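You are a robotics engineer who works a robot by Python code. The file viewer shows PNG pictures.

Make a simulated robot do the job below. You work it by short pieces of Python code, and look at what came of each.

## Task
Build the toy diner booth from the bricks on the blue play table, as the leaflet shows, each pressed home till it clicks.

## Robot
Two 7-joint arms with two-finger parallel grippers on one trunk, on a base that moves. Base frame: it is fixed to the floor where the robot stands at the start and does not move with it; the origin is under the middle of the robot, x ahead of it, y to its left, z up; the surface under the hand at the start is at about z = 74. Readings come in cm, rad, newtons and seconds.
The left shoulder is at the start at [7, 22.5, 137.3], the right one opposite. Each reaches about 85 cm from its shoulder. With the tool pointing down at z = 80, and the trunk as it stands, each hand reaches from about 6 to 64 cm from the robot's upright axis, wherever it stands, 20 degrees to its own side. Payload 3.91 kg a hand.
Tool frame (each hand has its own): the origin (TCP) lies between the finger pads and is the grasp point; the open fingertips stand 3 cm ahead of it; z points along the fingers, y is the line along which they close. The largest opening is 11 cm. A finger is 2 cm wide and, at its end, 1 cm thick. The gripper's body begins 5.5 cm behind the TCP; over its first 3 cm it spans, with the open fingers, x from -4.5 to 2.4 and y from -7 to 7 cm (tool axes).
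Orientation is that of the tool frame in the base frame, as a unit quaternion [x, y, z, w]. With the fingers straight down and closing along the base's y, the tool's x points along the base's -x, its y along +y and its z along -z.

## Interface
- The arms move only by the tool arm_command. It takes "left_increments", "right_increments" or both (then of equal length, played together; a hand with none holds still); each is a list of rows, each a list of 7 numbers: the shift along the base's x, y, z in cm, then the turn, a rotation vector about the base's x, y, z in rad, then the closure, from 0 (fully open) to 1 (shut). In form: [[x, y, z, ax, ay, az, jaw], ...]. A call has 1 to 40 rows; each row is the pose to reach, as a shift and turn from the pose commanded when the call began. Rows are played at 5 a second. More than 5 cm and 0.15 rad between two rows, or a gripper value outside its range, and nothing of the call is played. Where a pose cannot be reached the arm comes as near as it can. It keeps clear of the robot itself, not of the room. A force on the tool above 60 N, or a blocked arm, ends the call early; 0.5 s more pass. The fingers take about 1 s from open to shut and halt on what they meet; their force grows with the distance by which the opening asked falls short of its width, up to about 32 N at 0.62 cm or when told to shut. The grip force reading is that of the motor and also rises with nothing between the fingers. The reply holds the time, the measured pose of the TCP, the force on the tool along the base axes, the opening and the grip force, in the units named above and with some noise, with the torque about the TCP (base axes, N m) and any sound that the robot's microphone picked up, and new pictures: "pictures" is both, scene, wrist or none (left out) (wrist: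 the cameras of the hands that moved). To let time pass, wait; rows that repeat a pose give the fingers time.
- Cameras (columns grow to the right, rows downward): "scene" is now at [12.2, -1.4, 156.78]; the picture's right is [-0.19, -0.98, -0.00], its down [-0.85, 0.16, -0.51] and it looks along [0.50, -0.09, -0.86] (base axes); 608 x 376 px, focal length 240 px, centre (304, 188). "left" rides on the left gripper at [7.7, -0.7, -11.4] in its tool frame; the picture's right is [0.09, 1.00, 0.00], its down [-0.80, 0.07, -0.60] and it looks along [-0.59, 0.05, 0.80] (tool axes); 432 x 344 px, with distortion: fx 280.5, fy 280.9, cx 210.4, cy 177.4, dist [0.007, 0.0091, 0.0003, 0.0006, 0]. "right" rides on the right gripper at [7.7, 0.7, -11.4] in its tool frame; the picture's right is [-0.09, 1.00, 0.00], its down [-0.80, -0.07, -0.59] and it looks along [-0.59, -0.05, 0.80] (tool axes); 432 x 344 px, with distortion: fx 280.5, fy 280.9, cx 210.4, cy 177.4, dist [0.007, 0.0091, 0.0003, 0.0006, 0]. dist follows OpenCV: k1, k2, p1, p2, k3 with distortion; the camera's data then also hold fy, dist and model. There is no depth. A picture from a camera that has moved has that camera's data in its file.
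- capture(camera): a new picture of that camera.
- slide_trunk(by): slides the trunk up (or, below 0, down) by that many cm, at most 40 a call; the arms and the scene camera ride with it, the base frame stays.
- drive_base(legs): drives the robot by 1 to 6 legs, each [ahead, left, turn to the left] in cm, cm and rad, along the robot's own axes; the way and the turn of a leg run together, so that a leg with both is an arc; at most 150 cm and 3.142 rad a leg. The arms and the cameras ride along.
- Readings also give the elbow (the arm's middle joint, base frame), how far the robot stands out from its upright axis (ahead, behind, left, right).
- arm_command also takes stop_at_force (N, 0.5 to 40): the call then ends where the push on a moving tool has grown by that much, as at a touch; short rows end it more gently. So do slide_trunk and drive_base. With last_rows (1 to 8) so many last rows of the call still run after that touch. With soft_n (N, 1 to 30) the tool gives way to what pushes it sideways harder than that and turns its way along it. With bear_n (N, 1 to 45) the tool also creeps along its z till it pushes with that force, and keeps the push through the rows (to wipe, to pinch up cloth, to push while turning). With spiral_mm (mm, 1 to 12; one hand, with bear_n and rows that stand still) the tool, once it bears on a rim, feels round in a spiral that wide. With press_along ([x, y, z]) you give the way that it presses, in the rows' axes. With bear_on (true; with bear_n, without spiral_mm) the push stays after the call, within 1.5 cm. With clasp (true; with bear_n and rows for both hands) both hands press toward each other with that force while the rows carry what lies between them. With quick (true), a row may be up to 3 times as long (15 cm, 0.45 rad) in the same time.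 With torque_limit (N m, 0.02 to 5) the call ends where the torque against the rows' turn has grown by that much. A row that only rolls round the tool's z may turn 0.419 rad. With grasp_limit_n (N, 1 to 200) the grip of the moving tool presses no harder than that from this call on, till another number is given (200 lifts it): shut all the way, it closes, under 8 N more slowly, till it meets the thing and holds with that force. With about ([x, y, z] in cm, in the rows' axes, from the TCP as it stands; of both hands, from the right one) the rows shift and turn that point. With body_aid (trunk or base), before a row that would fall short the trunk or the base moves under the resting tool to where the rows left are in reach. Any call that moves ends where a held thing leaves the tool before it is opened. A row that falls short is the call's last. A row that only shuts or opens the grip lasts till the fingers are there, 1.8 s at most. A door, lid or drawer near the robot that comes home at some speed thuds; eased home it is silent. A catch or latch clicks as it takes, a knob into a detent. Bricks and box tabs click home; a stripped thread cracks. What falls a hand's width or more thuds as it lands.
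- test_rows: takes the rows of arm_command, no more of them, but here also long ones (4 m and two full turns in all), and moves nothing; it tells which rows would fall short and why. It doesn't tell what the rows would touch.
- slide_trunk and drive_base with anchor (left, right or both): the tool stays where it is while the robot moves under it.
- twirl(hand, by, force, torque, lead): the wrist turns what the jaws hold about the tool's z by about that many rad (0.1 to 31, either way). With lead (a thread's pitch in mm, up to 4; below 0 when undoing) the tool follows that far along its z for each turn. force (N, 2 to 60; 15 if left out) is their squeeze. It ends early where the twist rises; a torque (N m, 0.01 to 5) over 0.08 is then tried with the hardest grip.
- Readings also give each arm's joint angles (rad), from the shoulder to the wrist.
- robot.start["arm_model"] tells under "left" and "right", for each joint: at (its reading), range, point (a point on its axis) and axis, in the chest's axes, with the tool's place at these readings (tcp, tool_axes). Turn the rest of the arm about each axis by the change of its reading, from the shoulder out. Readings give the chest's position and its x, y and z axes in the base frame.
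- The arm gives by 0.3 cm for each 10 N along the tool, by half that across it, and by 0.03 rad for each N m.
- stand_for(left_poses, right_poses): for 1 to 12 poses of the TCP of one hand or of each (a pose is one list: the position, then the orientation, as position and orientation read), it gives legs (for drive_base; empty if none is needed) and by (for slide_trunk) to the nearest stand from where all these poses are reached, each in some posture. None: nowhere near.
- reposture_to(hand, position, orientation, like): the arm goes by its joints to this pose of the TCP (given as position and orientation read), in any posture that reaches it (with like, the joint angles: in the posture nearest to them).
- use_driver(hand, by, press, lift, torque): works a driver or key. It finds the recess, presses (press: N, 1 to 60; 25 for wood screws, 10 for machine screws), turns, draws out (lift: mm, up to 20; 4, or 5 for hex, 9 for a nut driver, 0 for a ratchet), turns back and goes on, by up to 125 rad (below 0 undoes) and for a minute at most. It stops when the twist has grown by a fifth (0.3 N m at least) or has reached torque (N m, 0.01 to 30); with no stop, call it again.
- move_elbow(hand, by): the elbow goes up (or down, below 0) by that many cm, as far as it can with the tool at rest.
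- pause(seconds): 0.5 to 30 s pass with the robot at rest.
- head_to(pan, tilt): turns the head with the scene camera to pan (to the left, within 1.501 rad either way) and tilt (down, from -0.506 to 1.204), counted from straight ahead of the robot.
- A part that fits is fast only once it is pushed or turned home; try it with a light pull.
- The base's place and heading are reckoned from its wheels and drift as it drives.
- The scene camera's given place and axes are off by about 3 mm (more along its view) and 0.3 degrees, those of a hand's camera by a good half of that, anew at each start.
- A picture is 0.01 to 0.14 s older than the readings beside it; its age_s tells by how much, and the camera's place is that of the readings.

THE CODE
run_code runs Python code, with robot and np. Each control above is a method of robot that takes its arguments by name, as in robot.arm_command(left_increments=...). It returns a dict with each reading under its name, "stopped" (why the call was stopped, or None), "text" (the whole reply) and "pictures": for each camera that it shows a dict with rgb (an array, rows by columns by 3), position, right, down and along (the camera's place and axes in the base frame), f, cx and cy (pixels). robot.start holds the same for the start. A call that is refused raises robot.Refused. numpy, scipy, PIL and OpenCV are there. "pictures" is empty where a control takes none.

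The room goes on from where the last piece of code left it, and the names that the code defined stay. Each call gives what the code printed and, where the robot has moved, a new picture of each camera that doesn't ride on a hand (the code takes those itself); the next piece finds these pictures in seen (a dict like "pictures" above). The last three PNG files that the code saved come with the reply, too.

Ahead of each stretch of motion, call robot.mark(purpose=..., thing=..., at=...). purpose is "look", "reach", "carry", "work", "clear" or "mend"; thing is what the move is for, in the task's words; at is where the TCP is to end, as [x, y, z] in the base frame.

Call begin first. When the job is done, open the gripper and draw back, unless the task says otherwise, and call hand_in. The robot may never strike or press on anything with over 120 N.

Request:
begin()

```text
The code runs in /workdir/runs/start0.
clock: 0.0
left_position: [50.19, 13.12, 95.36]
left_orientation: [0.0, 1.0, 0.001, 0.0]
left_wrist_force: [0.0, -0.2, -0.4]
left_ft_torque: [0.01, -0.01, 0.02]
left_finger_gap: 10.99
left_grip_force: 0.1
left_joint angles: [0.216, -0.124, -0.051, 1.56, -0.487, -1.808, 0.55]
left_elbow: [15.46, 18.67, 108.76]
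right_position: [39.69, -19.94, 104.94]
right_orientation: [0.0, 1.0, 0.0, -0.001]
right_wrist_force: [0.0, -0.4, 0.6]
right_ft_torque: [-0.02, -0.01, -0.04]
right_finger_gap: 11.01
right_grip_force: 0.0
right_joint angles: [1.452, 0.922, -1.635, 2.054, -1.461, -0.14, 2.698]
right_elbow: [26.54, -45.1, 134.66]
trunk travel left (down, up): [-86.8, 7.2]
robot x, y, heading: [0.06, 0.15, 0.001]
stands out: [55.3, 26.5, 28.5, 51.9]
chest position: [0.51, -0.21, 137.18]
chest axes: [[1.0, 0.0, -0.0037], [0.0, 1.0, 0.0009], [0.0037, -0.0009, 1.0]]
head pan, tilt: [-0.188, 1.037]
at 0 s; pictures: scene
```

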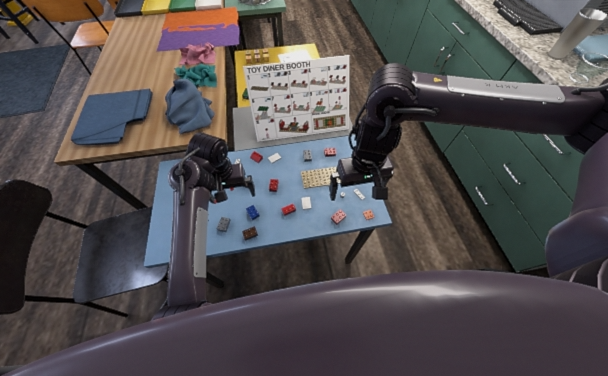

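```python
from PIL import Image
import cv2, json
print(robot.start.keys())
def save(name, rgb, s=1):
    im=Image.fromarray(rgb)
    if s!=1: im=im.resize((int(im.width*s),int(im.height*s)),Image.LANCZOS)
    im.save(name)
P={}
for c in ['scene','left','right']:
    r=robot.capture(camera=c)
    print(r['text'])
    p=r['pictures'][c]; P[c]=p
    print({k:v for k,v in p.items() if k!='rgb'})
save('s.png',P['scene']['rgb'][30:280,130:420],4)
save('l.png',P['left']['rgb'],2.5)
save('r.png',P['right']['rgb'],2.5)
print(robot.start['arm_model'])
```

```text
dict_keys(['stopped', 'text', 'clock', 'left_position', 'left_orientation', 'left_wrist_force', 'left_ft_torque', 'left_finger_gap', 'left_grip_force', 'left_joint angles', 'left_elbow', 'right_position', 'right_orientation', 'right_wrist_force', 'right_ft_torque', 'right_finger_gap', 'right_grip_force', 'right_joint angles', 'right_elbow', 'trunk travel left (down, up)', 'robot x, y, heading', 'stands out', 'chest position', 'chest axes', 'head pan, tilt', 'pictures', 'arm_model'])
taken
{'position': array([ 12.2 ,  -1.4 , 156.78]), 'right': array([-1.874e-01, -9.823e-01, -2.000e-04]), 'down': array([-0.8471,  0.1617, -0.5063]), 'along': array([ 0.4973, -0.0947, -0.8624]), 'f': 240.1, 'cx': 304.0, 'cy': 188.0, 'age_s': 0.08}
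taken
{'position': array([ 42.57,  12.49, 106.63]), 'right': array([-8.88e-02,  9.96e-01,  9.00e-04]), 'down': array([0.8015, 0.0709, 0.5938]), 'along': array([ 0.5913,  0.0534, -0.8046]), 'f': 280.5, 'cx': 210.4, 'cy': 177.4, 'fy': 280.9, 'dist': array([0.007 , 0.0091, 0.0003, 0.0006, 0.    ]), 'model': 'radial', 'age_s': 0.101}
taken
{'position': array([ 31.9 , -19.26, 116.24]), 'right': array([0.089 , 0.9961, 0.001 ]), 'down': array([ 0.8012, -0.0722,  0.594 ]), 'along': array([ 0.5917, -0.0521, -0.8044]), 'f': 280.5, 'cx': 210.4, 'cy': 177.4, 'fy': 280.9, 'dist': array([0.007 , 0.0091, 0.0003, 0.0006, 0.    ]), 'model': 'radial', 'age_s': 0.075}
{'left': {'at': [0.2166, -0.12409, -0.04992, 1.56067, -0.4866, -1.80868, 0.55048], 'range': [[-1.15192, 2.96706], [-0.40143, 2.56563], [-2.56563, 2.56563], [0.03491, 2.51327], [-1.46608, 1.46608], [-2.00713, 2.00713], [-3.00197, 3.00197]], 'point': [[6.49, 15.63, 0.03], [6.49, 22.63, 0.02], [8.44, 21.5, -8.69], [14.94, 18.79, -28.57], [43.15, 17.1, -24.4], [49.35, 13.29, -22.59], [49.39, 13.29, -28.08]], 'axis': [[0.0, -1.0, 0.0009], [0.9758, 0.0002, 0.2186], [-0.2169, 0.1246, 0.9682], [-0.0756, -0.991, 0.1106], [-0.2072, 0.1241, 0.9704], [-0.523, -0.8523, -0.0026], [-0.0066, 0.0009, 1.0]], 'slides': [False, False, False, False, False, False, False], 'tcp': [49.48, 13.27, -41.58], 'tool_axes': [[-1.0, -0.0001, -0.0066], [-0.0001, 1.0, -0.0009], [0.0066, -0.0009, -1.0]]}, 'right': {'at': [1.45246, 0.92223, -1.63625, 2.0539, -1.46119, -0.13945, 2.69793], 'range': [[-1.15192, 2.96706], [-0.40143, 2.56563], [-2.56563, 2.56563], [0.03491, 2.51327], [-1.46608, 1.46608], [-2.00713, 2.00713], [-3.00197, 3.00197]], 'point': [[6.49, -15.37, 0.06], [6.49, -22.37, 0.06], [11.89, -29.55, -0.55], [26.05, -45.08, -2.3], [39.65, -20.17, -5.61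], [38.75, -19.73, -13.04], [38.79, -19.74, -18.54]], 'axis': [[0.0, -1.0, 0.0009], [-0.1144, -0.0009, -0.9934], [0.6001, -0.797, -0.0683], [0.1658, 0.0404, 0.9853], [0.8949, -0.4258, -0.1332], [0.4299, 0.9029, 0.0016], [0.006, -0.0011, -1.0]], 'slides': [False, False, False, False, False, False, False], 'tcp': [38.87, -19.75, -32.04], 'tool_axes': [[-1.0, 0.0007, -0.006], [0.0007, 1.0, -0.001], [0.006, -0.0011, -1.0]]}}
at 0 s; pictures: s.png, l.png, r.png
```

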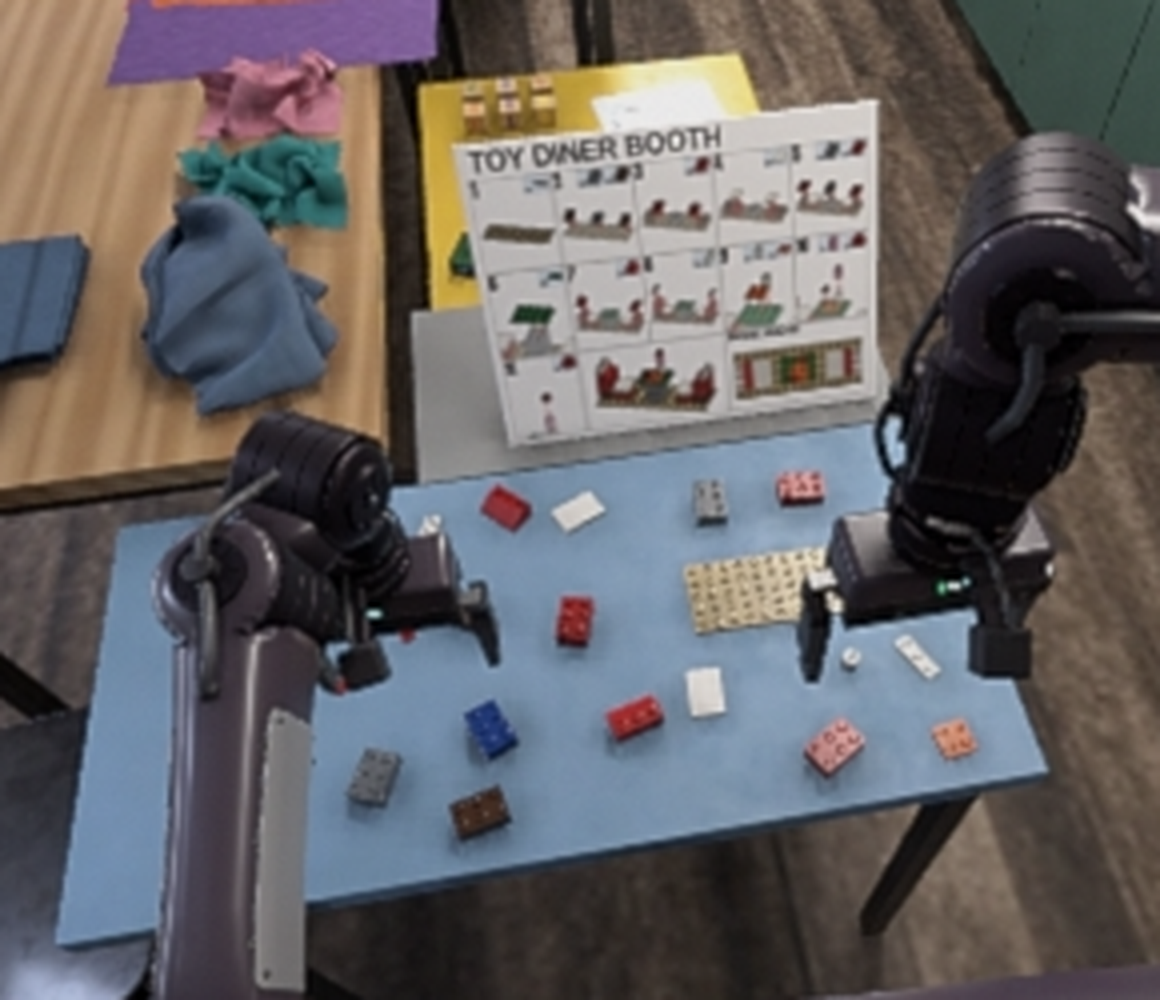

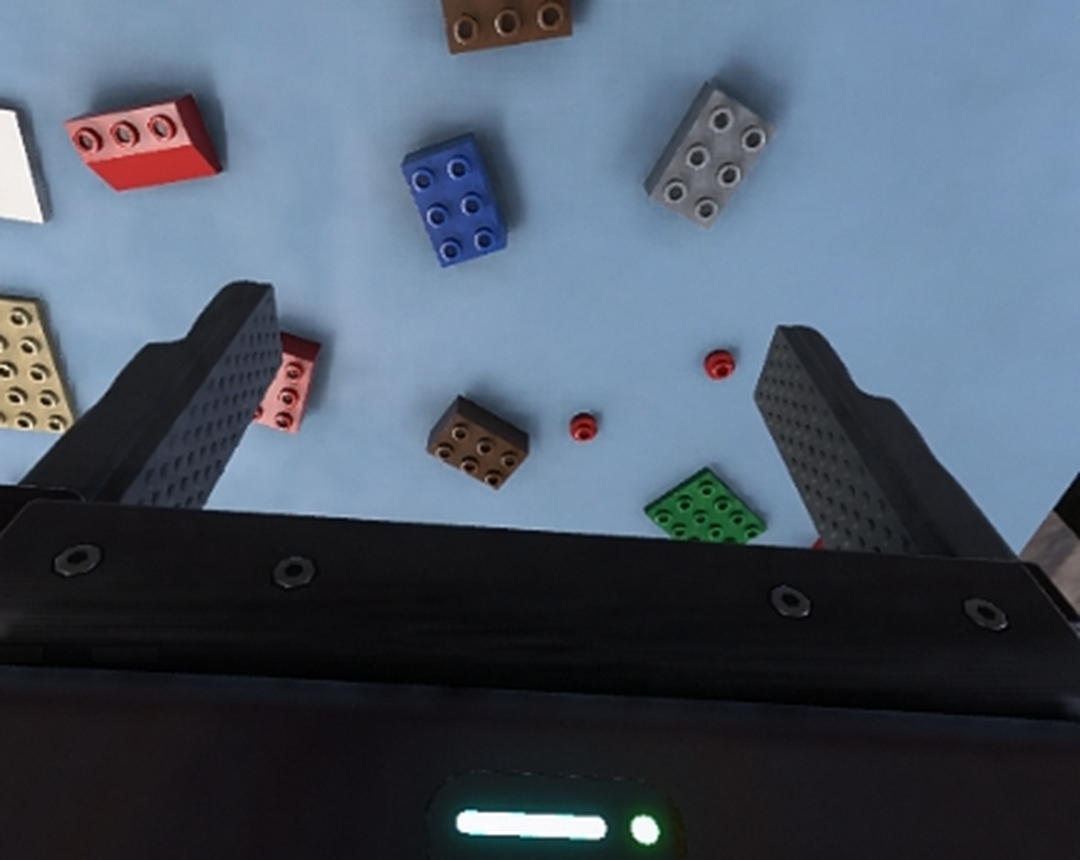

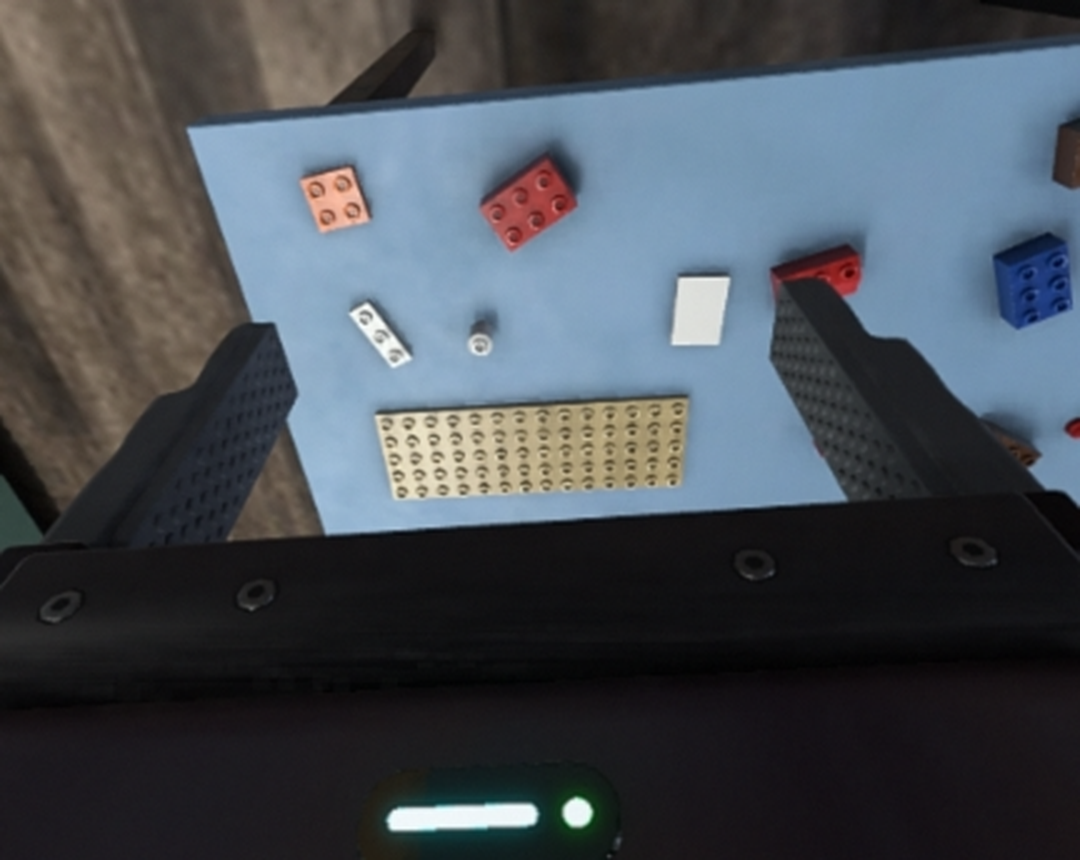

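```python
from scipy.spatial.transform import Rotation as Rot
def cap(c,n=1):
    ps=[robot.capture(camera=c)['pictures'][c] for i in range(n)]
    p=dict(ps[-1]); p['rgb']=np.mean([q['rgb'].astype(float) for q in ps],0).round().astype(np.uint8)
    for k in ['position','right','down','along']: p[k]=np.mean([q[k] for q in ps],0)
    return p
def KD(p):
    K=np.array([[p['f'],0,p['cx']],[0,p.get('fy',p['f']),p['cy']],[0,0,1.]])
    return K,np.array(p.get('dist',np.zeros(5)),float)
def RM(p):
    R=np.array([p['right'],p['down'],p['along']],float)
    u,s,vt=np.linalg.svd(R); return u@vt
def ray(p,uv):
    K,D=KD(p); uv=np.array(uv,float).reshape(-1,1,2)
    n=cv2.undistortPoints(uv,K,D).reshape(-1,2)
    d=np.c_[n,np.ones(len(n))]@RM(p)
    return d/np.linalg.norm(d,axis=1,keepdims=True)
def onz(p,uv,z):
    d=ray(p,uv); t=(z-p['position'][2])/d[:,2]
    return p['position']+d*t[:,None]
def proj(p,X):
    X=np.array(X,float).reshape(-1,3); K,D=KD(p)
    c=(X-p['position'])@RM(p).T
    return cv2.projectPoints(c,np.zeros(3),np.zeros(3),K,D)[0].reshape(-1,2)
S0=cap('scene',12); L0=cap('left',8); R0=cap('right',8)
save('s.png',S0['rgb'][50:150,238:356],10)
print(onz(S0,[[257.5,141.5],[349,130.5],[145,266],[391.5,222.5],[159,161],[234,150]],74))
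def ortho(p,z,x0,x1,y0,y1,s=20):
    # picture up = +x, left = +y
    xs=np.arange(x1,x0,-1/s); ys=np.arange(y1,y0,-1/s)
    X,Y=np.meshgrid(xs,ys,indexing='ij')
    pts=np.stack([X,Y,np.full_like(X,z)],-1).reshape(-1,3)
    uv=proj(p,pts).reshape(X.shape+(2,)).astype(np.float32)
    return cv2.remap(p['rgb'],uv[...,0],uv[...,1],cv2.INTER_CUBIC)
save('o.png',ortho(S0,74,25,85,-45,50,12))
```

```text
[[ 87.7636465    5.55543236  74.        ]
 [ 86.47904441 -36.86399169  74.        ]
 [ 40.11514216  47.64643863  74.        ]
 [ 39.40207236 -39.41265501  74.        ]
 [ 84.74386507  47.97300685  74.        ]
 [ 84.80149981  16.17674436  74.        ]]
at 0 s; pictures: s.png, o.png
```

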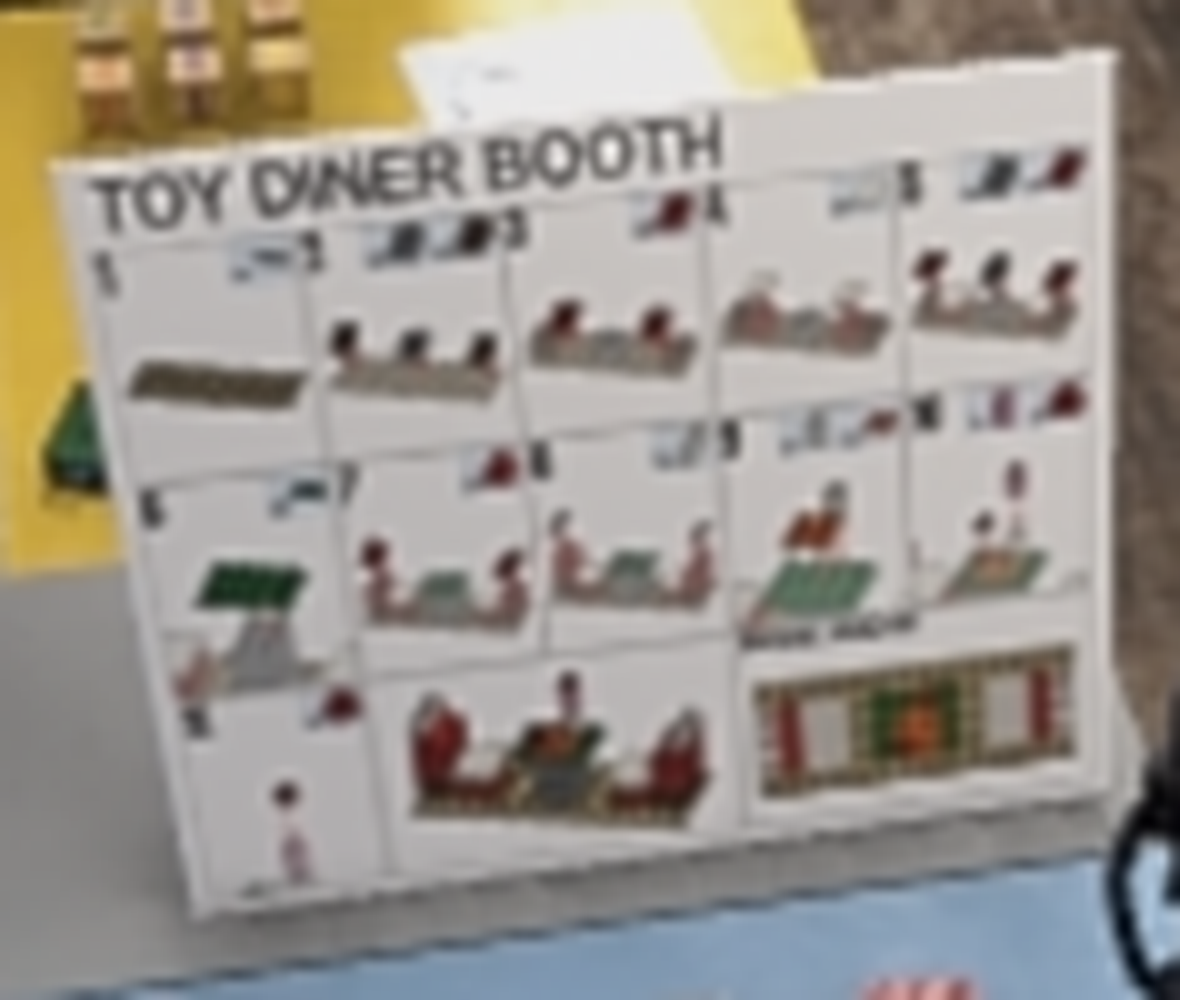

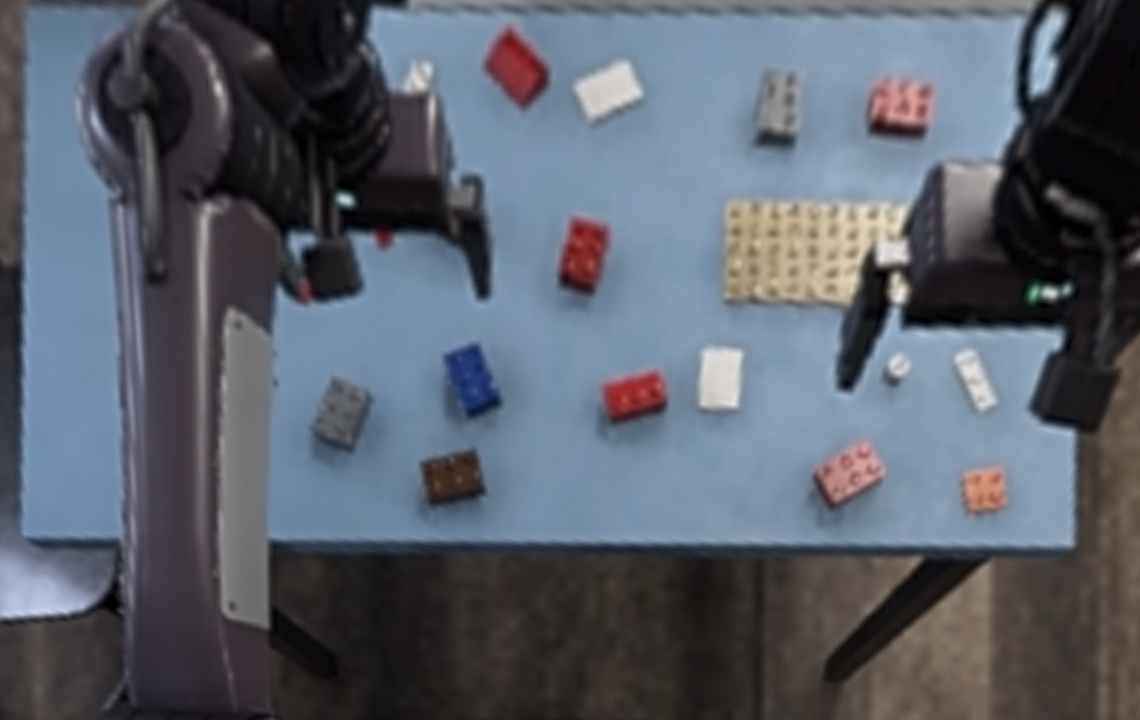

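```python
def tri(obs):
    A=np.zeros((3,3));b=np.zeros(3)
    for p,uv in obs:
        d=ray(p,[uv])[0];M=np.eye(3)-np.outer(d,d);A+=M;b+=M@p['position']
    X=np.linalg.solve(A,b)
    return X,[np.round(proj(p,X)[0]-uv,1) for p,uv in obs]
def crop(p,u0,v0,u1,v1,s,name,grid=10):
    im=cv2.resize(p['rgb'][v0:v1,u0:u1],None,fx=s,fy=s,interpolation=cv2.INTER_CUBIC)
    if grid:
        for u in range((u0//grid+1)*grid,u1,grid):
            x=int((u-u0+.5)*s); cv2.line(im,(x,0),(x,8),(255,255,0),1); cv2.putText(im,str(u),(x-12,20),0,0.4,(255,255,0),1)
        for v in range((v0//grid+1)*grid,v1,grid):
            y=int((v-v0+.5)*s); cv2.line(im,(0,y),(8,y),(255,255,0),1); cv2.putText(im,str(v),(10,y+4),0,0.4,(255,255,0),1)
    Image.fromarray(im).save(name)
crop(R0,110,50,310,210,6,'r.png')
for z in (74,75,76,77):
    c=onz(R0,np.array([[376,412],[689,398],[684,485],[396,499]])/2.5-0.3,z)
    print(z,c.round(2).tolist(),np.linalg.norm(c-np.roll(c,1,0),axis=1))
# tile corners, blue studs
print(tri([(R0,np.array([699,310])/2.5-.3),(S0,np.array([705/4+130,692/4+30])-.4)]))
print(tri([(R0,np.array([336,199])/2.5-.3),(S0,np.array([954/4+130,738/4+30])-.4)]))
print(tri([(R0,np.array([190,128])/2.5-.3),(S0,np.array([1046/4+130,768/4+30])-.4)]))
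print(tri([(R0,np.array([1040,288])/2.5-.3),(L0,np.array([453,209])/2.5-.3)]))
# leaflet pose
uv=np.array([[55,160],[1115,48],[1108,795],[197,912]])/10+[238,50]-0.45
K,D=KD(S0)
for W,H in [(42,29.7),(42,30),(42,32),(42,28)]:
    obj=np.array([[0,0,0],[W,0,0],[W,H,0],[0,H,0]],float)
    ok,rv,tv=cv2.solvePnP(obj,uv,K,D,flags=cv2.SOLVEPNP_IPPE)
    Rm=cv2.Rodrigues(rv)[0]
    Xw=(obj@Rm.T+tv.T)@RM(S0)+S0['position']
    print(W,H,Xw.round(1).tolist(),np.abs(proj(S0,Xw)-uv).max())
```

```text
74 [[59.1, -32.61, 74.0], [59.93, -10.1, 74.0], [68.01, -10.1, 74.0], [67.41, -32.82, 74.0]] [ 8.31314165 22.52571719  8.08528609 22.72457014]
75 [[58.46, -32.29, 75.0], [59.26, -10.31, 75.0], [67.16, -10.32, 75.0], [66.57, -32.5, 75.0]] [ 8.11633432 21.9924379   7.89387307 22.18658316]
76 [[57.82, -31.98, 76.0], [58.6, -10.53, 76.0], [66.3, -10.54, 76.0], [65.73, -32.18, 76.0]] [ 7.91952699 21.45915861  7.70246005 21.64859618]
77 [[57.17, -31.66, 77.0], [57.94, -10.75, 77.0], [65.45, -10.75, 77.0], [64.89, -31.86, 77.0]] [ 7.72271966 20.92587932  7.51104702 21.11060919]
(array([52.941287  , -9.89773513, 74.60016589]), [array([0. , 0.8]), array([0.1, 0.3])])
(array([ 42.86995196, -30.65003889,  77.61887517]), [array([-0.3, -0.1]), array([-0.1, -0. ])])
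(array([ 39.03431262, -38.16037424,  76.06860352]), [array([-2. ,  0.4]), array([-0.7,  0.3])])
(array([52.58017584, 10.22875759, 76.10459169]), [array([-0.2,  0.6]), array([ 0.2, -0.9])])
42 29.7 [[101.1, 5.0, 102.0], [102.3, -36.9, 100.5], [86.4, -36.4, 75.4], [85.2, 5.5, 77.0]] 0.6989839747760129
42 30 [[101.8, 5.2, 101.5], [101.9, -36.8, 100.9], [86.6, -36.5, 75.1], [86.5, 5.5, 75.7]] 0.36225734990456715
42 32 [[101.3, 5.8, 101.5], [98.7, -36.1, 103.1], [88.3, -36.6, 72.8], [90.9, 5.2, 71.3]] 1.4433282786728796
42 28 [[94.3, 4.3, 106.9], [101.5, -36.5, 100.4], [84.9, -35.8, 77.8], [77.7, 5.0, 84.4]] 2.589613847036034
at 0 s; pictures: r.png
```

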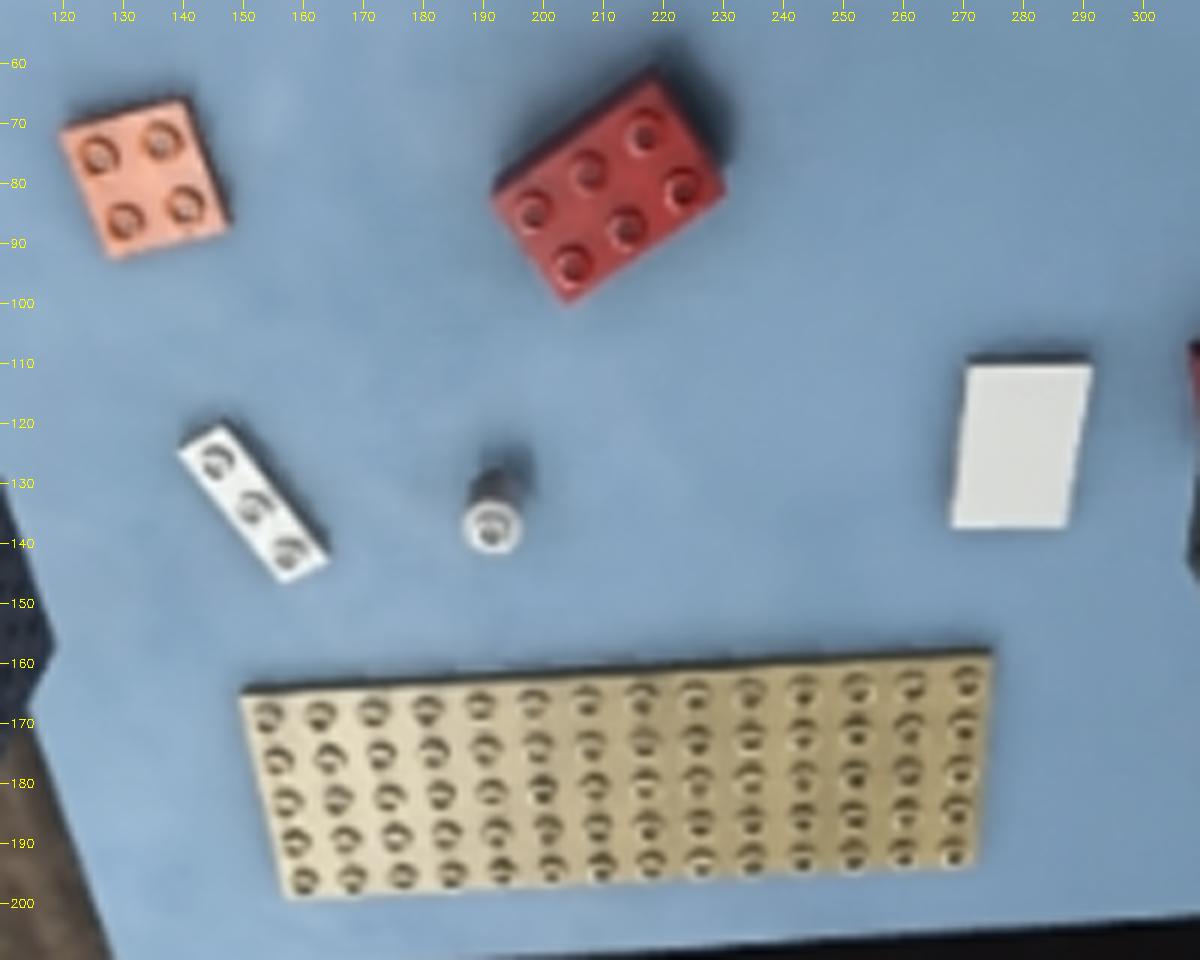

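```python
from scipy.optimize import least_squares
AM=robot.start['arm_model']
def fk(h,q,full=False):
    m=AM[h]; R=np.eye(3); t=np.zeros(3); pts=[]
    for i in range(7):
        a=np.array(m['axis'][i]);a=a/np.linalg.norm(a);p=np.array(m['point'][i])
        pts.append(R@p+t)
        Ri=Rot.from_rotvec(a*(q[i]-m['at'][i])).as_matrix()
        t=R@(p-Ri@p)+t; R=R@Ri
    T=np.array(m['tool_axes']).T
    if full: return R@np.array(m['tcp'])+t,R@T,pts
    return R@np.array(m['tcp'])+t,R@T
def Rdown(yaw,pitch=0):
    # yaw about base z from default pose; pitch tips the fingers toward tool -x
    return Rot.from_euler('z',yaw).as_matrix()@Rot.from_euler('y',-pitch).as_matrix()@np.diag([-1.,1,-1])
def quat(R): return Rot.from_matrix(R).as_quat().tolist()
def ik(h,chest,pos,R,q0=None,n=4):
    m=AM[h];lo,hi=np.array(m['range']).T; lo=lo+0.05;hi=hi-0.05
    best=None
    rng=np.random.default_rng(0)
    for k in range(n):
        q=np.clip(q0 if (q0 is not None and k==0) else (m['at'] if k==0 else rng.uniform(lo,hi)),lo+1e-3,hi-1e-3)
        def f(q):
            p,Rr=fk(h,q); return np.r_[p+chest-pos,20*Rot.from_matrix(Rr@R.T).as_rotvec()]
        s=least_squares(f,q,bounds=(lo,hi),max_nfev=60)
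        e=np.linalg.norm(s.fun)
        if best is None or e<best[0]: best=(e,s.x)
        if e<0.02: break
    return best
print(fk('left',robot.start['left_joint angles'])[0]+robot.start['chest position'])
print(onz(L0,np.array([[720,365],[583,427],[478,450],[706,520],[820,546],[508,0],[713,165]])/2.5,75).round(1))
def pose(x,y,z,yaw,pitch=0): return [x,y,z]+quat(Rdown(yaw,pitch))
hp=np.pi/2
print(robot.stand_for(left_poses=[pose(79.5,7,77.5,0),pose(78,15,77.3,0),pose(76,28,77.5,0),pose(63,-30,85,-hp),pose(45,12,78,0)],right_poses=[pose(76,-15,78,0),pose(76,-25,78,0),pose(77.5,0,77.3,0),pose(44,-32,77.3,0),pose(63,-12,85,hp)]))
print(robot.stand_for(right_poses=[pose(79.5,7,77.5,0),pose(78,15,77.3,0),pose(76,28,77.5,0),pose(63,-30,85,hp),pose(45,12,78,0),pose(76,-15,78,0),pose(76,-25,78,0),pose(77.5,0,77.3,0),pose(44,-32,77.3,0),pose(63,-12,85,hp)]))
print(robot.stand_for(right_poses=[pose(84,-16,98,0,0.7)]))
```

```text
[49.96230171 13.019582   95.55384333]
[[59.9 24.1 75. ]
 [64.4 17.6 75. ]
 [66.5 11.9 75. ]
 [70.6 26.  75. ]
 [72.1 33.7 75. ]
 [45.  12.  75. ]
 [50.2 21.3 75. ]]
{'stopped': None, 'text': 'legs: None\nby: None', 'legs': None, 'by': None, 'pictures': {}}
{'stopped': None, 'text': 'legs: [[22.5, 15.0, 0.0], [0.0, 0.0, 0.524]]\nby: -20.0', 'legs': [[22.5, 15.0, 0.0], [0.0, 0.0, 0.524]], 'by': -20.0, 'pictures': {}}
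{'stopped': None, 'text': 'legs: [[15.0, 0.0, 0.0]]\nby: -10.0', 'legs': [[15.0, 0.0, 0.0]], 'by': -10.0, 'pictures': {}}
at 0 s; pictures: scene
```

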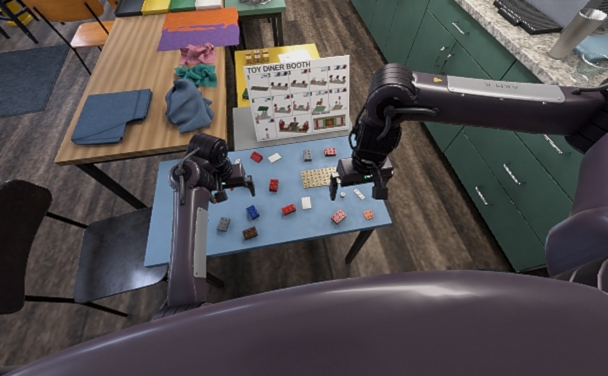

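```python
print(onz(S0,[[347.5,263],[222,286]],0).round(1))
import time
Lp=[(78,15,77.3,0),(76,30,78,0),(72,34,78,0),(50,21,78,0),(63,-13,86,-hp),(63,-22,86,-hp),(63,-22,78.5,-hp),(63,-22,86,0)]
Rp=[(79.5,7,78,0),(77.5,-1,77.3,0),(76,-25,78,0),(44,-32,77.3,0),(45,12,78,0),(66.5,12,78,0),(63,-12,86,hp),(63,-31,86,hp)]
t=time.time()
for dx,dy,th in [(15,0,0),(20,0,0),(20,-5,0),(20,0,-0.15),(22,0,0)]:
  for dz in (-15,-25):
    Rz=Rot.from_euler('z',th).as_matrix()
    out=[]
    for h,ps in (('left',Lp),('right',Rp)):
        for x,y,z,yaw in ps:
            pos=Rz.T@(np.array([x-dx,y-dy,z]))
            e,q=ik(h,np.array([0.5,-0.2,137.2+dz]),pos,Rz.T@Rdown(yaw),n=3)
            out.append(round(e,1))
    print(dx,dy,th,dz,out)
print(time.time()-t)
```

```text
[[ 42.7 -35.5   0. ]
 [ 43.8  43.6   0. ]]
15 0 0 -15 [np.float64(0.0), np.float64(0.0), np.float64(0.0), np.float64(0.0), np.float64(0.0), np.float64(4.2), np.float64(4.5), np.float64(4.2), np.float64(4.6), np.float64(0.0), np.float64(0.0), np.float64(0.0), np.float64(0.0), np.float64(0.2), np.float64(0.0), np.float64(0.1)]
15 0 0 -25 [np.float64(0.0), np.float64(0.0), np.float64(0.0), np.float64(0.0), np.float64(0.0), np.float64(3.8), np.float64(4.0), np.float64(3.8), np.float64(1.4), np.float64(0.0), np.float64(0.0), np.float64(0.0), np.float64(1.1), np.float64(0.0), np.float64(0.0), np.float64(0.0)]
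20 0 0 -15 [np.float64(0.0), np.float64(0.0), np.float64(0.0), np.float64(0.0), np.float64(0.1), np.float64(3.1), np.float64(3.4), np.float64(3.1), np.float64(2.3), np.float64(0.0), np.float64(0.1), np.float64(0.3), np.float64(3.3), np.float64(0.0), np.float64(0.0), np.float64(0.0)]
20 0 0 -25 [np.float64(0.0), np.float64(0.0), np.float64(0.0), np.float64(0.0), np.float64(0.0), np.float64(2.9), np.float64(3.0), np.float64(2.9), np.float64(1.0), np.float64(0.0), np.float64(0.0), np.float64(0.0), np.float64(7.6), np.float64(0.2), np.float64(0.0), np.float64(0.0)]
20 -5 0 -15 [np.float64(0.0), np.float64(0.0), np.float64(0.0), np.float64(0.0), np.float64(0.1), np.float64(0.3), np.float64(0.7), np.float64(0.3), np.float64(4.5), np.float64(0.3), np.float64(0.0), np.float64(0.1), np.float64(0.0), np.float64(1.6), np.float64(0.0), np.float64(0.0)]
20 -5 0 -25 [np.float64(0.0), np.float64(0.0), np.float64(0.0), np.float64(0.0), np.float64(0.0), np.float64(0.0), np.float64(0.2), np.float64(0.7), np.float64(3.2), np.float64(0.0), np.float64(0.0), np.float64(0.8), np.float64(7.2), np.float64(1.0), np.float64(0.0), np.float64(0.0)]
20 0 -0.15 -15 [np.float64(0.0), np.float64(0.0), np.float64(0.6), np.float64(0.5), np.float64(0.0), np.float64(0.0), np.float64(0.5), np.float64(1.1), np.float64(4.3), np.float64(0.1), np.float64(0.0), np.float64(0.0), np.float64(2.2), np.float64(2.1), np.float64(0.0), np.float64(0.1)]
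20 0 -0.15 -25 [np.float64(0.1), np.float64(0.7), np.float64(1.2), np.float64(1.1), np.float64(0.1), np.float64(1.0), np.float64(0.0), np.float64(2.5), np.float64(4.2), np.float64(0.3), np.float64(0.0), np.float64(0.0), np.float64(6.3), np.float64(1.5), np.float64(0.0), np.float64(0.1)]
22 0 0 -15 [np.float64(0.0), np.float64(0.4), np.float64(0.0), np.float64(0.0), np.float64(0.0), np.float64(2.8), np.float64(3.1), np.float64(2.8), np.float64(0.0), np.float64(0.0), np.float64(0.2), np.float64(0.1), np.float64(3.7), np.float64(0.0), np.float64(0.0), np.float64(0.0)]
22 0 0 -25 [np.float64(0.0), np.float64(0.0), np.float64(0.0), np.float64(0.1), np.float64(0.4), np.float64(2.6), np.float64(2.7), np.float64(2.9), np.float64(0.2), np.float64(0.0), np.float64(0.0), np.float64(0.7), np.float64(8.2), np.float64(0.0), np.float64(0.0), np.float64(0.0)]
159.21347975730896
at 0 s; pictures: none, as the robot has not moved
```

```python
def okat(h,ps,dx,dy,th,dz):
    Rz=Rot.from_euler('z',th).as_matrix()
    P_=[(Rz.T@np.array([x-dx,y-dy,z-dz])).tolist()+quat(Rz.T@Rdown(yaw)) for x,y,z,yaw in ps]
    r=robot.stand_for(**{h+'_poses':P_})
    return r['legs'],r['by']
t=time.time()
Lp=[(79.5,7,78,0),(76,30,78,0),(45,12,78,-hp),(63,-22,86,-hp),(63,-22,78.5,-hp),(63,-22,86,0)]
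Rp=[(76,-15,78,hp),(44,-32,77.3,0),(66.5,12,78,hp),(63,-12,86,hp),(45.5,-21,78,0)]
for st in [(16,-6,0,-20)]:
    for h,ps in (('left',Lp),('right',Rp)):
        for p in ps:
            print(st,h,p,okat(h,[p],*st),round(time.time()-t,1))
```

```text
(16, -6, 0, -20) left (79.5, 7, 78, 0) ([[7.5, -7.5, 0.0]], 0.0) 0.3
(16, -6, 0, -20) left (76, 30, 78, 0) ([[7.5, 0.0, 0.0]], 0.0) 0.6
(16, -6, 0, -20) left (45, 12, 78, -1.5707963267948966) ([], 0.0) 0.9
(16, -6, 0, -20) left (63, -22, 86, -1.5707963267948966) ([[0.0, -7.5, 0.0]], 0.0) 1.2
(16, -6, 0, -20) left (63, -22, 78.5, -1.5707963267948966) ([[7.5, -7.5, 0.0]], 0.0) 1.5
(16, -6, 0, -20) left (63, -22, 86, 0) ([[0.0, -7.5, 0.0]], -10.0) 1.8
(16, -6, 0, -20) right (76, -15, 78, 1.5707963267948966) ([[7.5, 0.0, 0.0]], 0.0) 2.1
(16, -6, 0, -20) right (44, -32, 77.3, 0) ([], 0.0) 2.4
(16, -6, 0, -20) right (66.5, 12, 78, 1.5707963267948966) ([[7.5, 15.0, 0.0]], 0.0) 2.7
(16, -6, 0, -20) right (63, -12, 86, 1.5707963267948966) ([], 0.0) 3.0
(16, -6, 0, -20) right (45.5, -21, 78, 0) ([], 0.0) 3.2
at 0 s; pictures: scene
```

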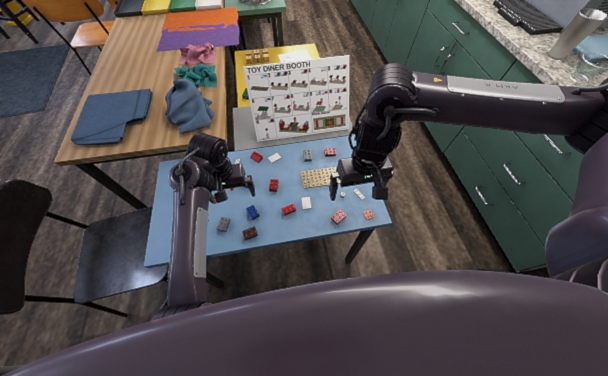

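```python
def skew(a): return np.array([[0,-a[2],a[1]],[a[2],0,-a[0]],[-a[1],a[0],0]])
def fkb(h,Q):
    m=AM[h];N=len(Q);R=np.tile(np.eye(3),(N,1,1));t=np.zeros((N,3));pts=[];axs=[]
    for i in range(7):
        a=np.array(m['axis'][i]);a=a/np.linalg.norm(a);p=np.array(m['point'][i]);Ks=skew(a)
        pts.append(R@p+t);axs.append(R@a)
        d=(Q[:,i]-m['at'][i])[:,None,None]
        Ri=np.eye(3)+np.sin(d)*Ks+(1-np.cos(d))*(Ks@Ks)
        t=np.einsum('nij,nj->ni',R,p-Ri@p)+t;R=R@Ri
    return R@np.array(m['tcp'])+t,R@np.array(m['tool_axes']).T,np.stack(pts,1),np.stack(axs,1)
def ikb(h,Pos,Rs,Q0,it=60,marg=0.06):
    lo,hi=np.array(AM[h]['range']).T;lo=lo+marg;hi=hi-marg;lo[3]=0.3
    Q=np.clip(Q0,lo,hi)
    for k in range(it):
        p,R,pts,axs=fkb(h,Q)
        e=np.c_[Pos-p,20*Rot.from_matrix(Rs@R.transpose(0,2,1)).as_rotvec()]
        J=np.concatenate([np.cross(axs,p[:,None]-pts),20*axs],2).transpose(0,2,1)
        lam=(4 if k<it-20 else 0.7)**2
        for _ in range(2):
            dq=np.einsum('nji,nj->ni',J,np.linalg.solve(J@J.transpose(0,2,1)+lam*np.eye(6),e[...,None])[...,0])
            blk=((Q<=lo+1e-6)&(dq<0))|((Q>=hi-1e-6)&(dq>0)); J=J*(~blk)[:,None,:]
        dq/=np.maximum(1,np.abs(dq).max(1,keepdims=True)/0.3)
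        Q=np.clip(Q+dq,lo,hi)
    return np.linalg.norm(e,axis=1),Q,pts
def reach(h,ps,st,ns=6):
    dx,dy,th,dz=st;Rz=Rot.from_euler('z',th).as_matrix()
    Pos=np.array([Rz.T@np.array([x-dx,y-dy,z-dz])-[0.5,-0.2,137.2] for x,y,z in ps])
    lo,hi=np.array(AM[h]['range']).T
    rng=np.random.default_rng(1)
    out=[]
    Q0=rng.uniform(lo,hi,(len(ps)*ns,7));Q0[:,0]=rng.uniform(0.2,1.6,len(Q0));Q0[:,1]=rng.uniform(-.3,1,len(Q0));Q0[:,3]=1
    # yaw is free up to joint 7, so take the better of two
    Rs=np.array([Rz.T@Rdown(hp*(1 if i%2 else -1)) for i in range(len(Q0))])
    e,Q,pts=ikb(h,np.repeat(Pos,ns,0),Rs,Q0)
    return e.reshape(len(ps),ns).min(1)
Lp=[(79.5,7,78),(77.5,-1,77.3),(76,32,78),(45,12,78),(63,-21.5,88),(63,-21.5,78.5),(63,-29.5,80)]
Rp=[(76,-15,78),(76,-25,78),(66.5,12,78),(45,12,78),(63,-13,88),(52,-3,78),(77.5,-1,77.3),(44,-32,77.3)]
np.set_printoptions(precision=2,suppress=True,linewidth=160)
t=time.time()
for dx,dy,th in [(18,0,0),(18,-3,0),(18,-6,0),(21,-3,0),(21,-6,0),(18,0,-.15),(21,0,-.15),(18,0,-.3),(21,3,-.3),(21,3,-.45)]:
  for dz in (-20,-28):
    print((dx,dy,th,dz),reach('left',Lp,(dx,dy,th,dz),10).round(1),reach('right',Rp,(dx,dy,th,dz),10).round(1))
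print(time.time()-t)
```

```text
(18, 0, 0, -20) [0.  0.  0.  0.  3.1 3.6 9.7] [0. 0. 0. 0. 0. 0. 0. 0.]
(18, 0, 0, -28) [0.  0.  0.  0.  3.  3.1 8.1] [0.  0.  0.  0.  0.  0.  0.  0.1]
(18, -3, 0, -20) [0.  0.  0.  0.  1.4 1.8 7.2] [0. 0. 1. 0. 0. 0. 0. 0.]
(18, -3, 0, -28) [0.  0.  0.  0.5 1.4 1.4 6.1] [0.  0.  0.5 0.  0.  0.  0.  0.9]
(18, -6, 0, -20) [0.  0.  0.  0.  1.6 0.2 4.7] [0. 0. 3. 0. 0. 0. 0. 0.]
(18, -6, 0, -28) [0.  0.  0.  0.9 5.2 0.  4.3] [0.  0.  2.1 0.8 7.9 0.  0.  1.4]
(21, -3, 0, -20) [0.  0.  0.  0.  2.5 1.2 6. ] [0.  0.  0.1 0.  0.  0.  0.  0. ]
(21, -3, 0, -28) [0.  0.  0.  2.2 5.6 0.9 5.6] [0.  0.  0.  0.  8.5 0.  0.  3.1]
(21, -6, 0, -20) [0.  0.  0.  0.  1.7 0.  4. ] [0.  0.  1.7 0.  0.  0.  0.  0. ]
(21, -6, 0, -28) [0.  0.  0.  2.8 5.6 0.  3.8] [0.  0.  1.4 1.3 8.5 0.  0.  3.3]
(18, 0, -0.15, -20) [0.  0.  0.  0.  1.6 0.4 6.1] [0.  0.  2.6 0.  0.  0.  0.4 0. ]
(18, 0, -0.15, -28) [0.  0.  0.  2.2 0.  0.  4.5] [0.  0.  2.1 0.1 0.  0.  0.8 0. ]
(21, 0, -0.15, -20) [0.  0.  0.  0.  1.5 0.  4.5] [0.  0.  1.6 0.  0.  0.  0.  0. ]
(21, 0, -0.15, -28) [0.  0.  0.  3.5 5.2 0.  4.1] [0.  0.  1.3 0.5 0.  0.  0.  0.1]
(18, 0, -0.3, -20) [0.  0.  0.  0.  1.5 0.  1.7] [0.  0.  6.4 0.  0.  0.  4.7 0. ]
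(18, 0, -0.3, -28) [0.  0.  0.  4.1 5.4 0.  1.3] [0.  0.  5.5 2.4 0.  0.  4.5 0. ]
(21, 3, -0.3, -20) [0.  0.  0.  0.  1.2 0.  3.3] [0.  0.  3.2 0.  0.  0.  2.2 0. ]
(21, 3, -0.3, -28) [0.  0.  0.  6.3 5.2 0.  2.6] [0.  0.  2.9 1.  0.  0.  1.7 0. ]
(21, 3, -0.45, -20) [0.  0.  0.  1.6 2.4 0.  0. ] [0.  0.  6.6 0.  0.  0.  5.3 0. ]
(21, 3, -0.45, -28) [0.  0.  0.  6.6 6.2 0.  0. ] [0.4 0.  6.2 3.  0.  0.  5.  0. ]
10.689268827438354
at 0 s; pictures: none, as the robot has not moved
```

```python
Rp=[(79.5,7,78),(78,15,77.3),(76,30,78),(72,34,78),(70.6,26,77.3),(60,24,77.3),(50,21.3,78),(45,12,78),(76,-25,78),(63,-29.5,86),(63,-21,92),(44,-32,77.3),(45.5,-21,78)]
for dx,dy,th in [(18,10,0),(20,12,0),(18,6,.3),(18,10,.3),(21,8,.3),(18,4,.5),(21,4,.5),(18,8,.5),(21,8,.5),(18,4,.7),(21,4,.7),(18,0,.7)]:
  for dz in (-12,-20):
    print((dx,dy,th,dz),reach('right',Rp,(dx,dy,th,dz),12).round(1))
```

```text
(18, 10, 0, -12) [0.  0.6 7.4 8.  4.6 0.  0.  0.  0.  0.  0.  0.  0. ]
(18, 10, 0, -20) [0.  0.  6.5 7.5 3.4 0.  0.  0.  0.  0.  0.  0.  0. ]
(20, 12, 0, -12) [0.  0.  5.6 6.1 1.5 0.  0.  0.  0.  0.  0.  0.  0. ]
(20, 12, 0, -20) [0.  0.  4.8 6.  1.2 0.  0.  0.  0.  0.  0.  0.  0. ]
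(18, 6, 0.3, -12) [0.  0.  2.2 3.3 0.  0.  0.  0.  0.  0.  0.  0.  0. ]
(18, 6, 0.3, -20) [0.  0.  0.5 2.3 0.  0.  0.  0.  0.  0.  0.  0.  0. ]
(18, 10, 0.3, -12) [0.  0.  0.1 0.7 0.  0.  0.  0.  0.  0.  0.  0.  0. ]
(18, 10, 0.3, -20) [0. 0. 0. 0. 0. 0. 0. 0. 0. 0. 0. 0. 0.]
(21, 8, 0.3, -12) [0.  0.  0.  1.4 0.  0.  0.  0.  0.  0.  0.  0.  0. ]
(21, 8, 0.3, -20) [0.  0.  0.  0.7 0.  0.  0.  0.  0.  0.  0.  0.  0. ]
(18, 4, 0.5, -12) [0. 0. 0. 0. 0. 0. 0. 0. 0. 0. 0. 0. 0.]
(18, 4, 0.5, -20) [0.  0.  0.  0.  0.  0.  0.  0.  0.  0.  0.  0.  0.6]
(21, 4, 0.5, -12) [0. 0. 0. 0. 0. 0. 0. 0. 0. 0. 0. 0. 0.]
(21, 4, 0.5, -20) [0.  0.  0.  0.  0.  0.  0.  0.  0.  0.  0.  0.  1.6]
(18, 8, 0.5, -12) [0. 0. 0. 0. 0. 0. 0. 0. 0. 0. 0. 0. 0.]
(18, 8, 0.5, -20) [0. 0. 0. 0. 0. 0. 0. 0. 0. 0. 0. 0. 0.]
(21, 8, 0.5, -12) [0. 0. 0. 0. 0. 0. 0. 0. 0. 0. 0. 0. 0.]
(21, 8, 0.5, -20) [0. 0. 0. 0. 0. 0. 0. 0. 0. 0. 0. 0. 0.]
(18, 4, 0.7, -12) [0. 0. 0. 0. 0. 0. 0. 0. 0. 0. 0. 0. 0.]
(18, 4, 0.7, -20) [0.  0.  0.  0.  0.  0.  0.  0.  0.  0.  0.  0.  0.2]
(21, 4, 0.7, -12) [0. 0. 0. 0. 0. 0. 0. 0. 0. 0. 0. 0. 0.]
(21, 4, 0.7, -20) [0.  0.  0.  0.  0.  0.  0.  0.  0.  0.  0.  0.  0.8]
(18, 0, 0.7, -12) [0. 0. 0. 0. 0. 0. 0. 0. 0. 0. 0. 0. 0.]
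(18, 0, 0.7, -20) [0.  0.  0.  0.  0.  0.  0.  0.  0.  0.  0.  0.  1.7]
at 0 s; pictures: none, as the robot has not moved
```

```python
for st in [(18,7,.5,-14),(19,6,.55,-15)]:
    print(st,[okat('right',[(x,y,z,hp)],*st) for x,y,z in Rp])
crop(S0,0,170,260,376,4,'c.png',20)
print(onz(S0,[[80,300],[150,208],[92,225],[168,275],[150,290]],45).round(0))
r=robot.test_rows(left_increments=[[-8,17,13,0,0,0,0]]);print(r['text'])
```

```text
(18, 7, 0.5, -14) [([], -10.0), ([], -10.0), ([[7.5, 0.0, 0.0]], -10.0), ([[7.5, 0.0, 0.0]], -10.0), ([], -10.0), ([], 0.0), ([], 0.0), ([], 0.0), ([], 0.0), ([], 0.0), ([], 0.0), ([], 0.0), ([], 0.0)]
(19, 6, 0.55, -15) [([], 0.0), ([], -10.0), ([[7.5, 0.0, 0.0]], -10.0), ([[7.5, 7.5, 0.0]], 0.0), ([], -10.0), ([], 0.0), ([], 0.0), ([], 0.0), ([], 0.0), ([], 0.0), ([], 0.0), ([], 0.0), ([], 0.0)]
[[40. 90. 45.]
 [80. 66. 45.]
 [75. 93. 45.]
 [44. 54. 45.]
 [39. 61. 45.]]
left hand would fall short: row 1 (row 1: the arm would meet the robot's body; short by 22.6 cm and 0.0 rad; another posture of the arm reaches the last pose; with body_aid the robot looks for a place from which the rows are in reach)
at 0 s; pictures: scene, c.png
```

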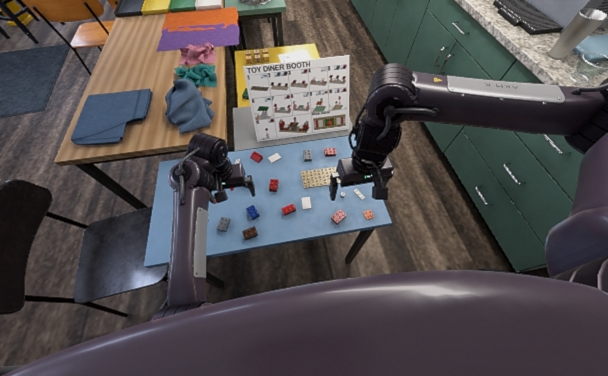

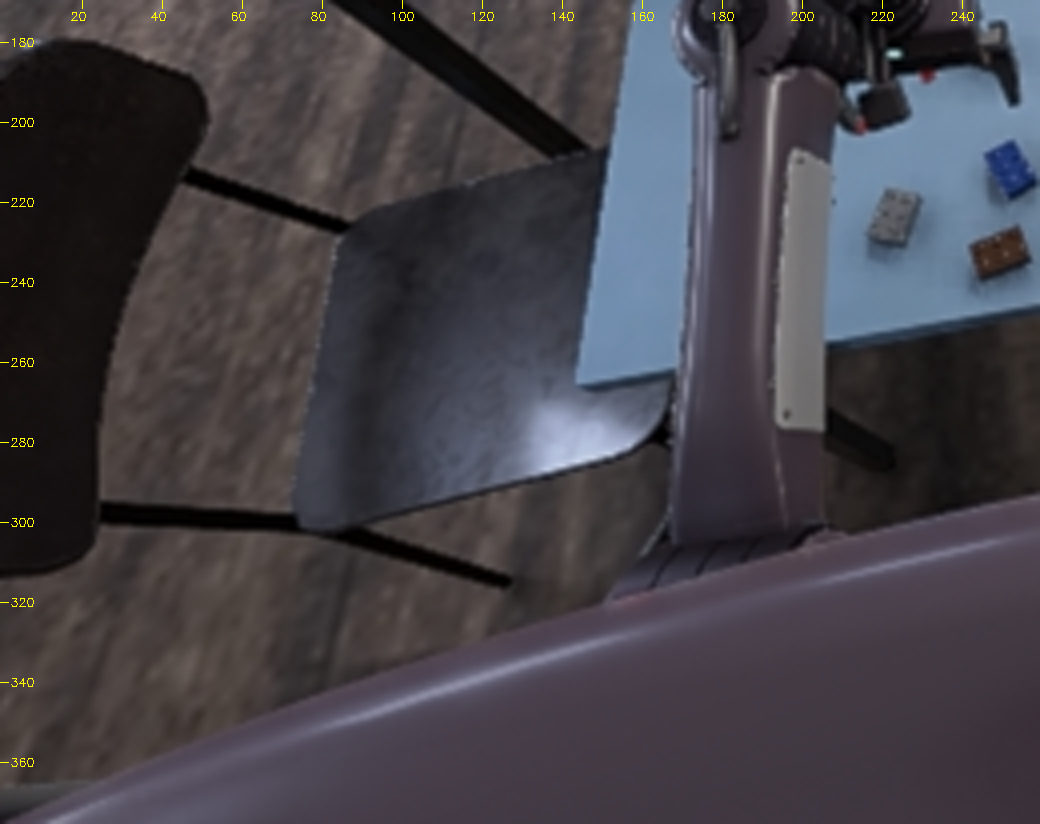

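```python
def line(d,rv=(0,0,0),j0=0,j1=None,n=None,step=3.0,rstep=0.12):
    d=np.array(d,float);rv=np.array(rv,float)
    if j1 is None:j1=j0
    if n is None: n=int(max(2,np.ceil(np.linalg.norm(d)/step*1.5),np.ceil(np.linalg.norm(rv)/rstep*1.5)))
    s=np.arange(1,n+1)/n; s=s*s*(3-2*s)
    return [list(d*k)+list(rv*k)+[j0+(j1-j0)*k] for k in s]
for d in [(0,10,12),(0,14,13),(-3,16,13),(2,12,14)]:
    print(d,robot.test_rows(left_increments=line(d))['text'])
for st in [(20,9,.5,-18),(20,8,.55,-20)]:
    print(st,[okat('right',[(x,y,z,hp)],*st) for x,y,z in Rp])
```

```text
(0, 10, 12) left hand would fall short: row 1, 2, 3, 4, 5, 6, 7, 8 (row 1: the arm would meet the robot's body; short by 0.4 cm and 0.0 rad; another posture of the arm reaches the last pose; with body_aid the robot looks for a place from which the rows are in reach)
(0, 14, 13) left hand would fall short: row 2, 3, 4, 5, 6, 7, 8, 9, 10 (row 2: the arm would meet the robot's body; short by 1.4 cm and 0.0 rad; another posture of the arm reaches the last pose; with body_aid the robot looks for a place from which the rows are in reach)
(-3, 16, 13) left hand would fall short: row 2, 3, 4, 5, 6, 7, 8, 9, 10, 11 (row 2: the arm would meet the robot's body; short by 1.2 cm and 0.0 rad; another posture of the arm reaches the last pose; with body_aid the robot looks for a place from which the rows are in reach)
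(2, 12, 14) left hand would fall short: row 2, 3, 4, 5, 6, 7, 8, 9, 10 (row 2: the arm would meet the robot's body; short by 1.3 cm and 0.0 rad; another posture of the arm reaches the last pose; with body_aid the robot looks for a place from which the rows are in reach)
(20, 9, 0.5, -18) [([], 0.0), ([], 0.0), ([[7.5, 0.0, 0.0]], 0.0), ([[7.5, 0.0, 0.0]], 0.0), ([], 0.0), ([], 0.0), ([], 0.0), ([], 0.0), ([], 0.0), ([], 0.0), ([], 0.0), ([], 0.0), ([], 0.0)]
(20, 8, 0.55, -20) [([], 0.0), ([], 0.0), ([[7.5, 0.0, 0.0]], 0.0), ([[7.5, 0.0, 0.0]], 0.0), ([], 0.0), ([], 0.0), ([], 0.0), ([], 0.0), ([], 0.0), ([], 0.0), ([], 0.0), ([], 0.0), ([], 0.0)]
at 0 s; pictures: scene
```

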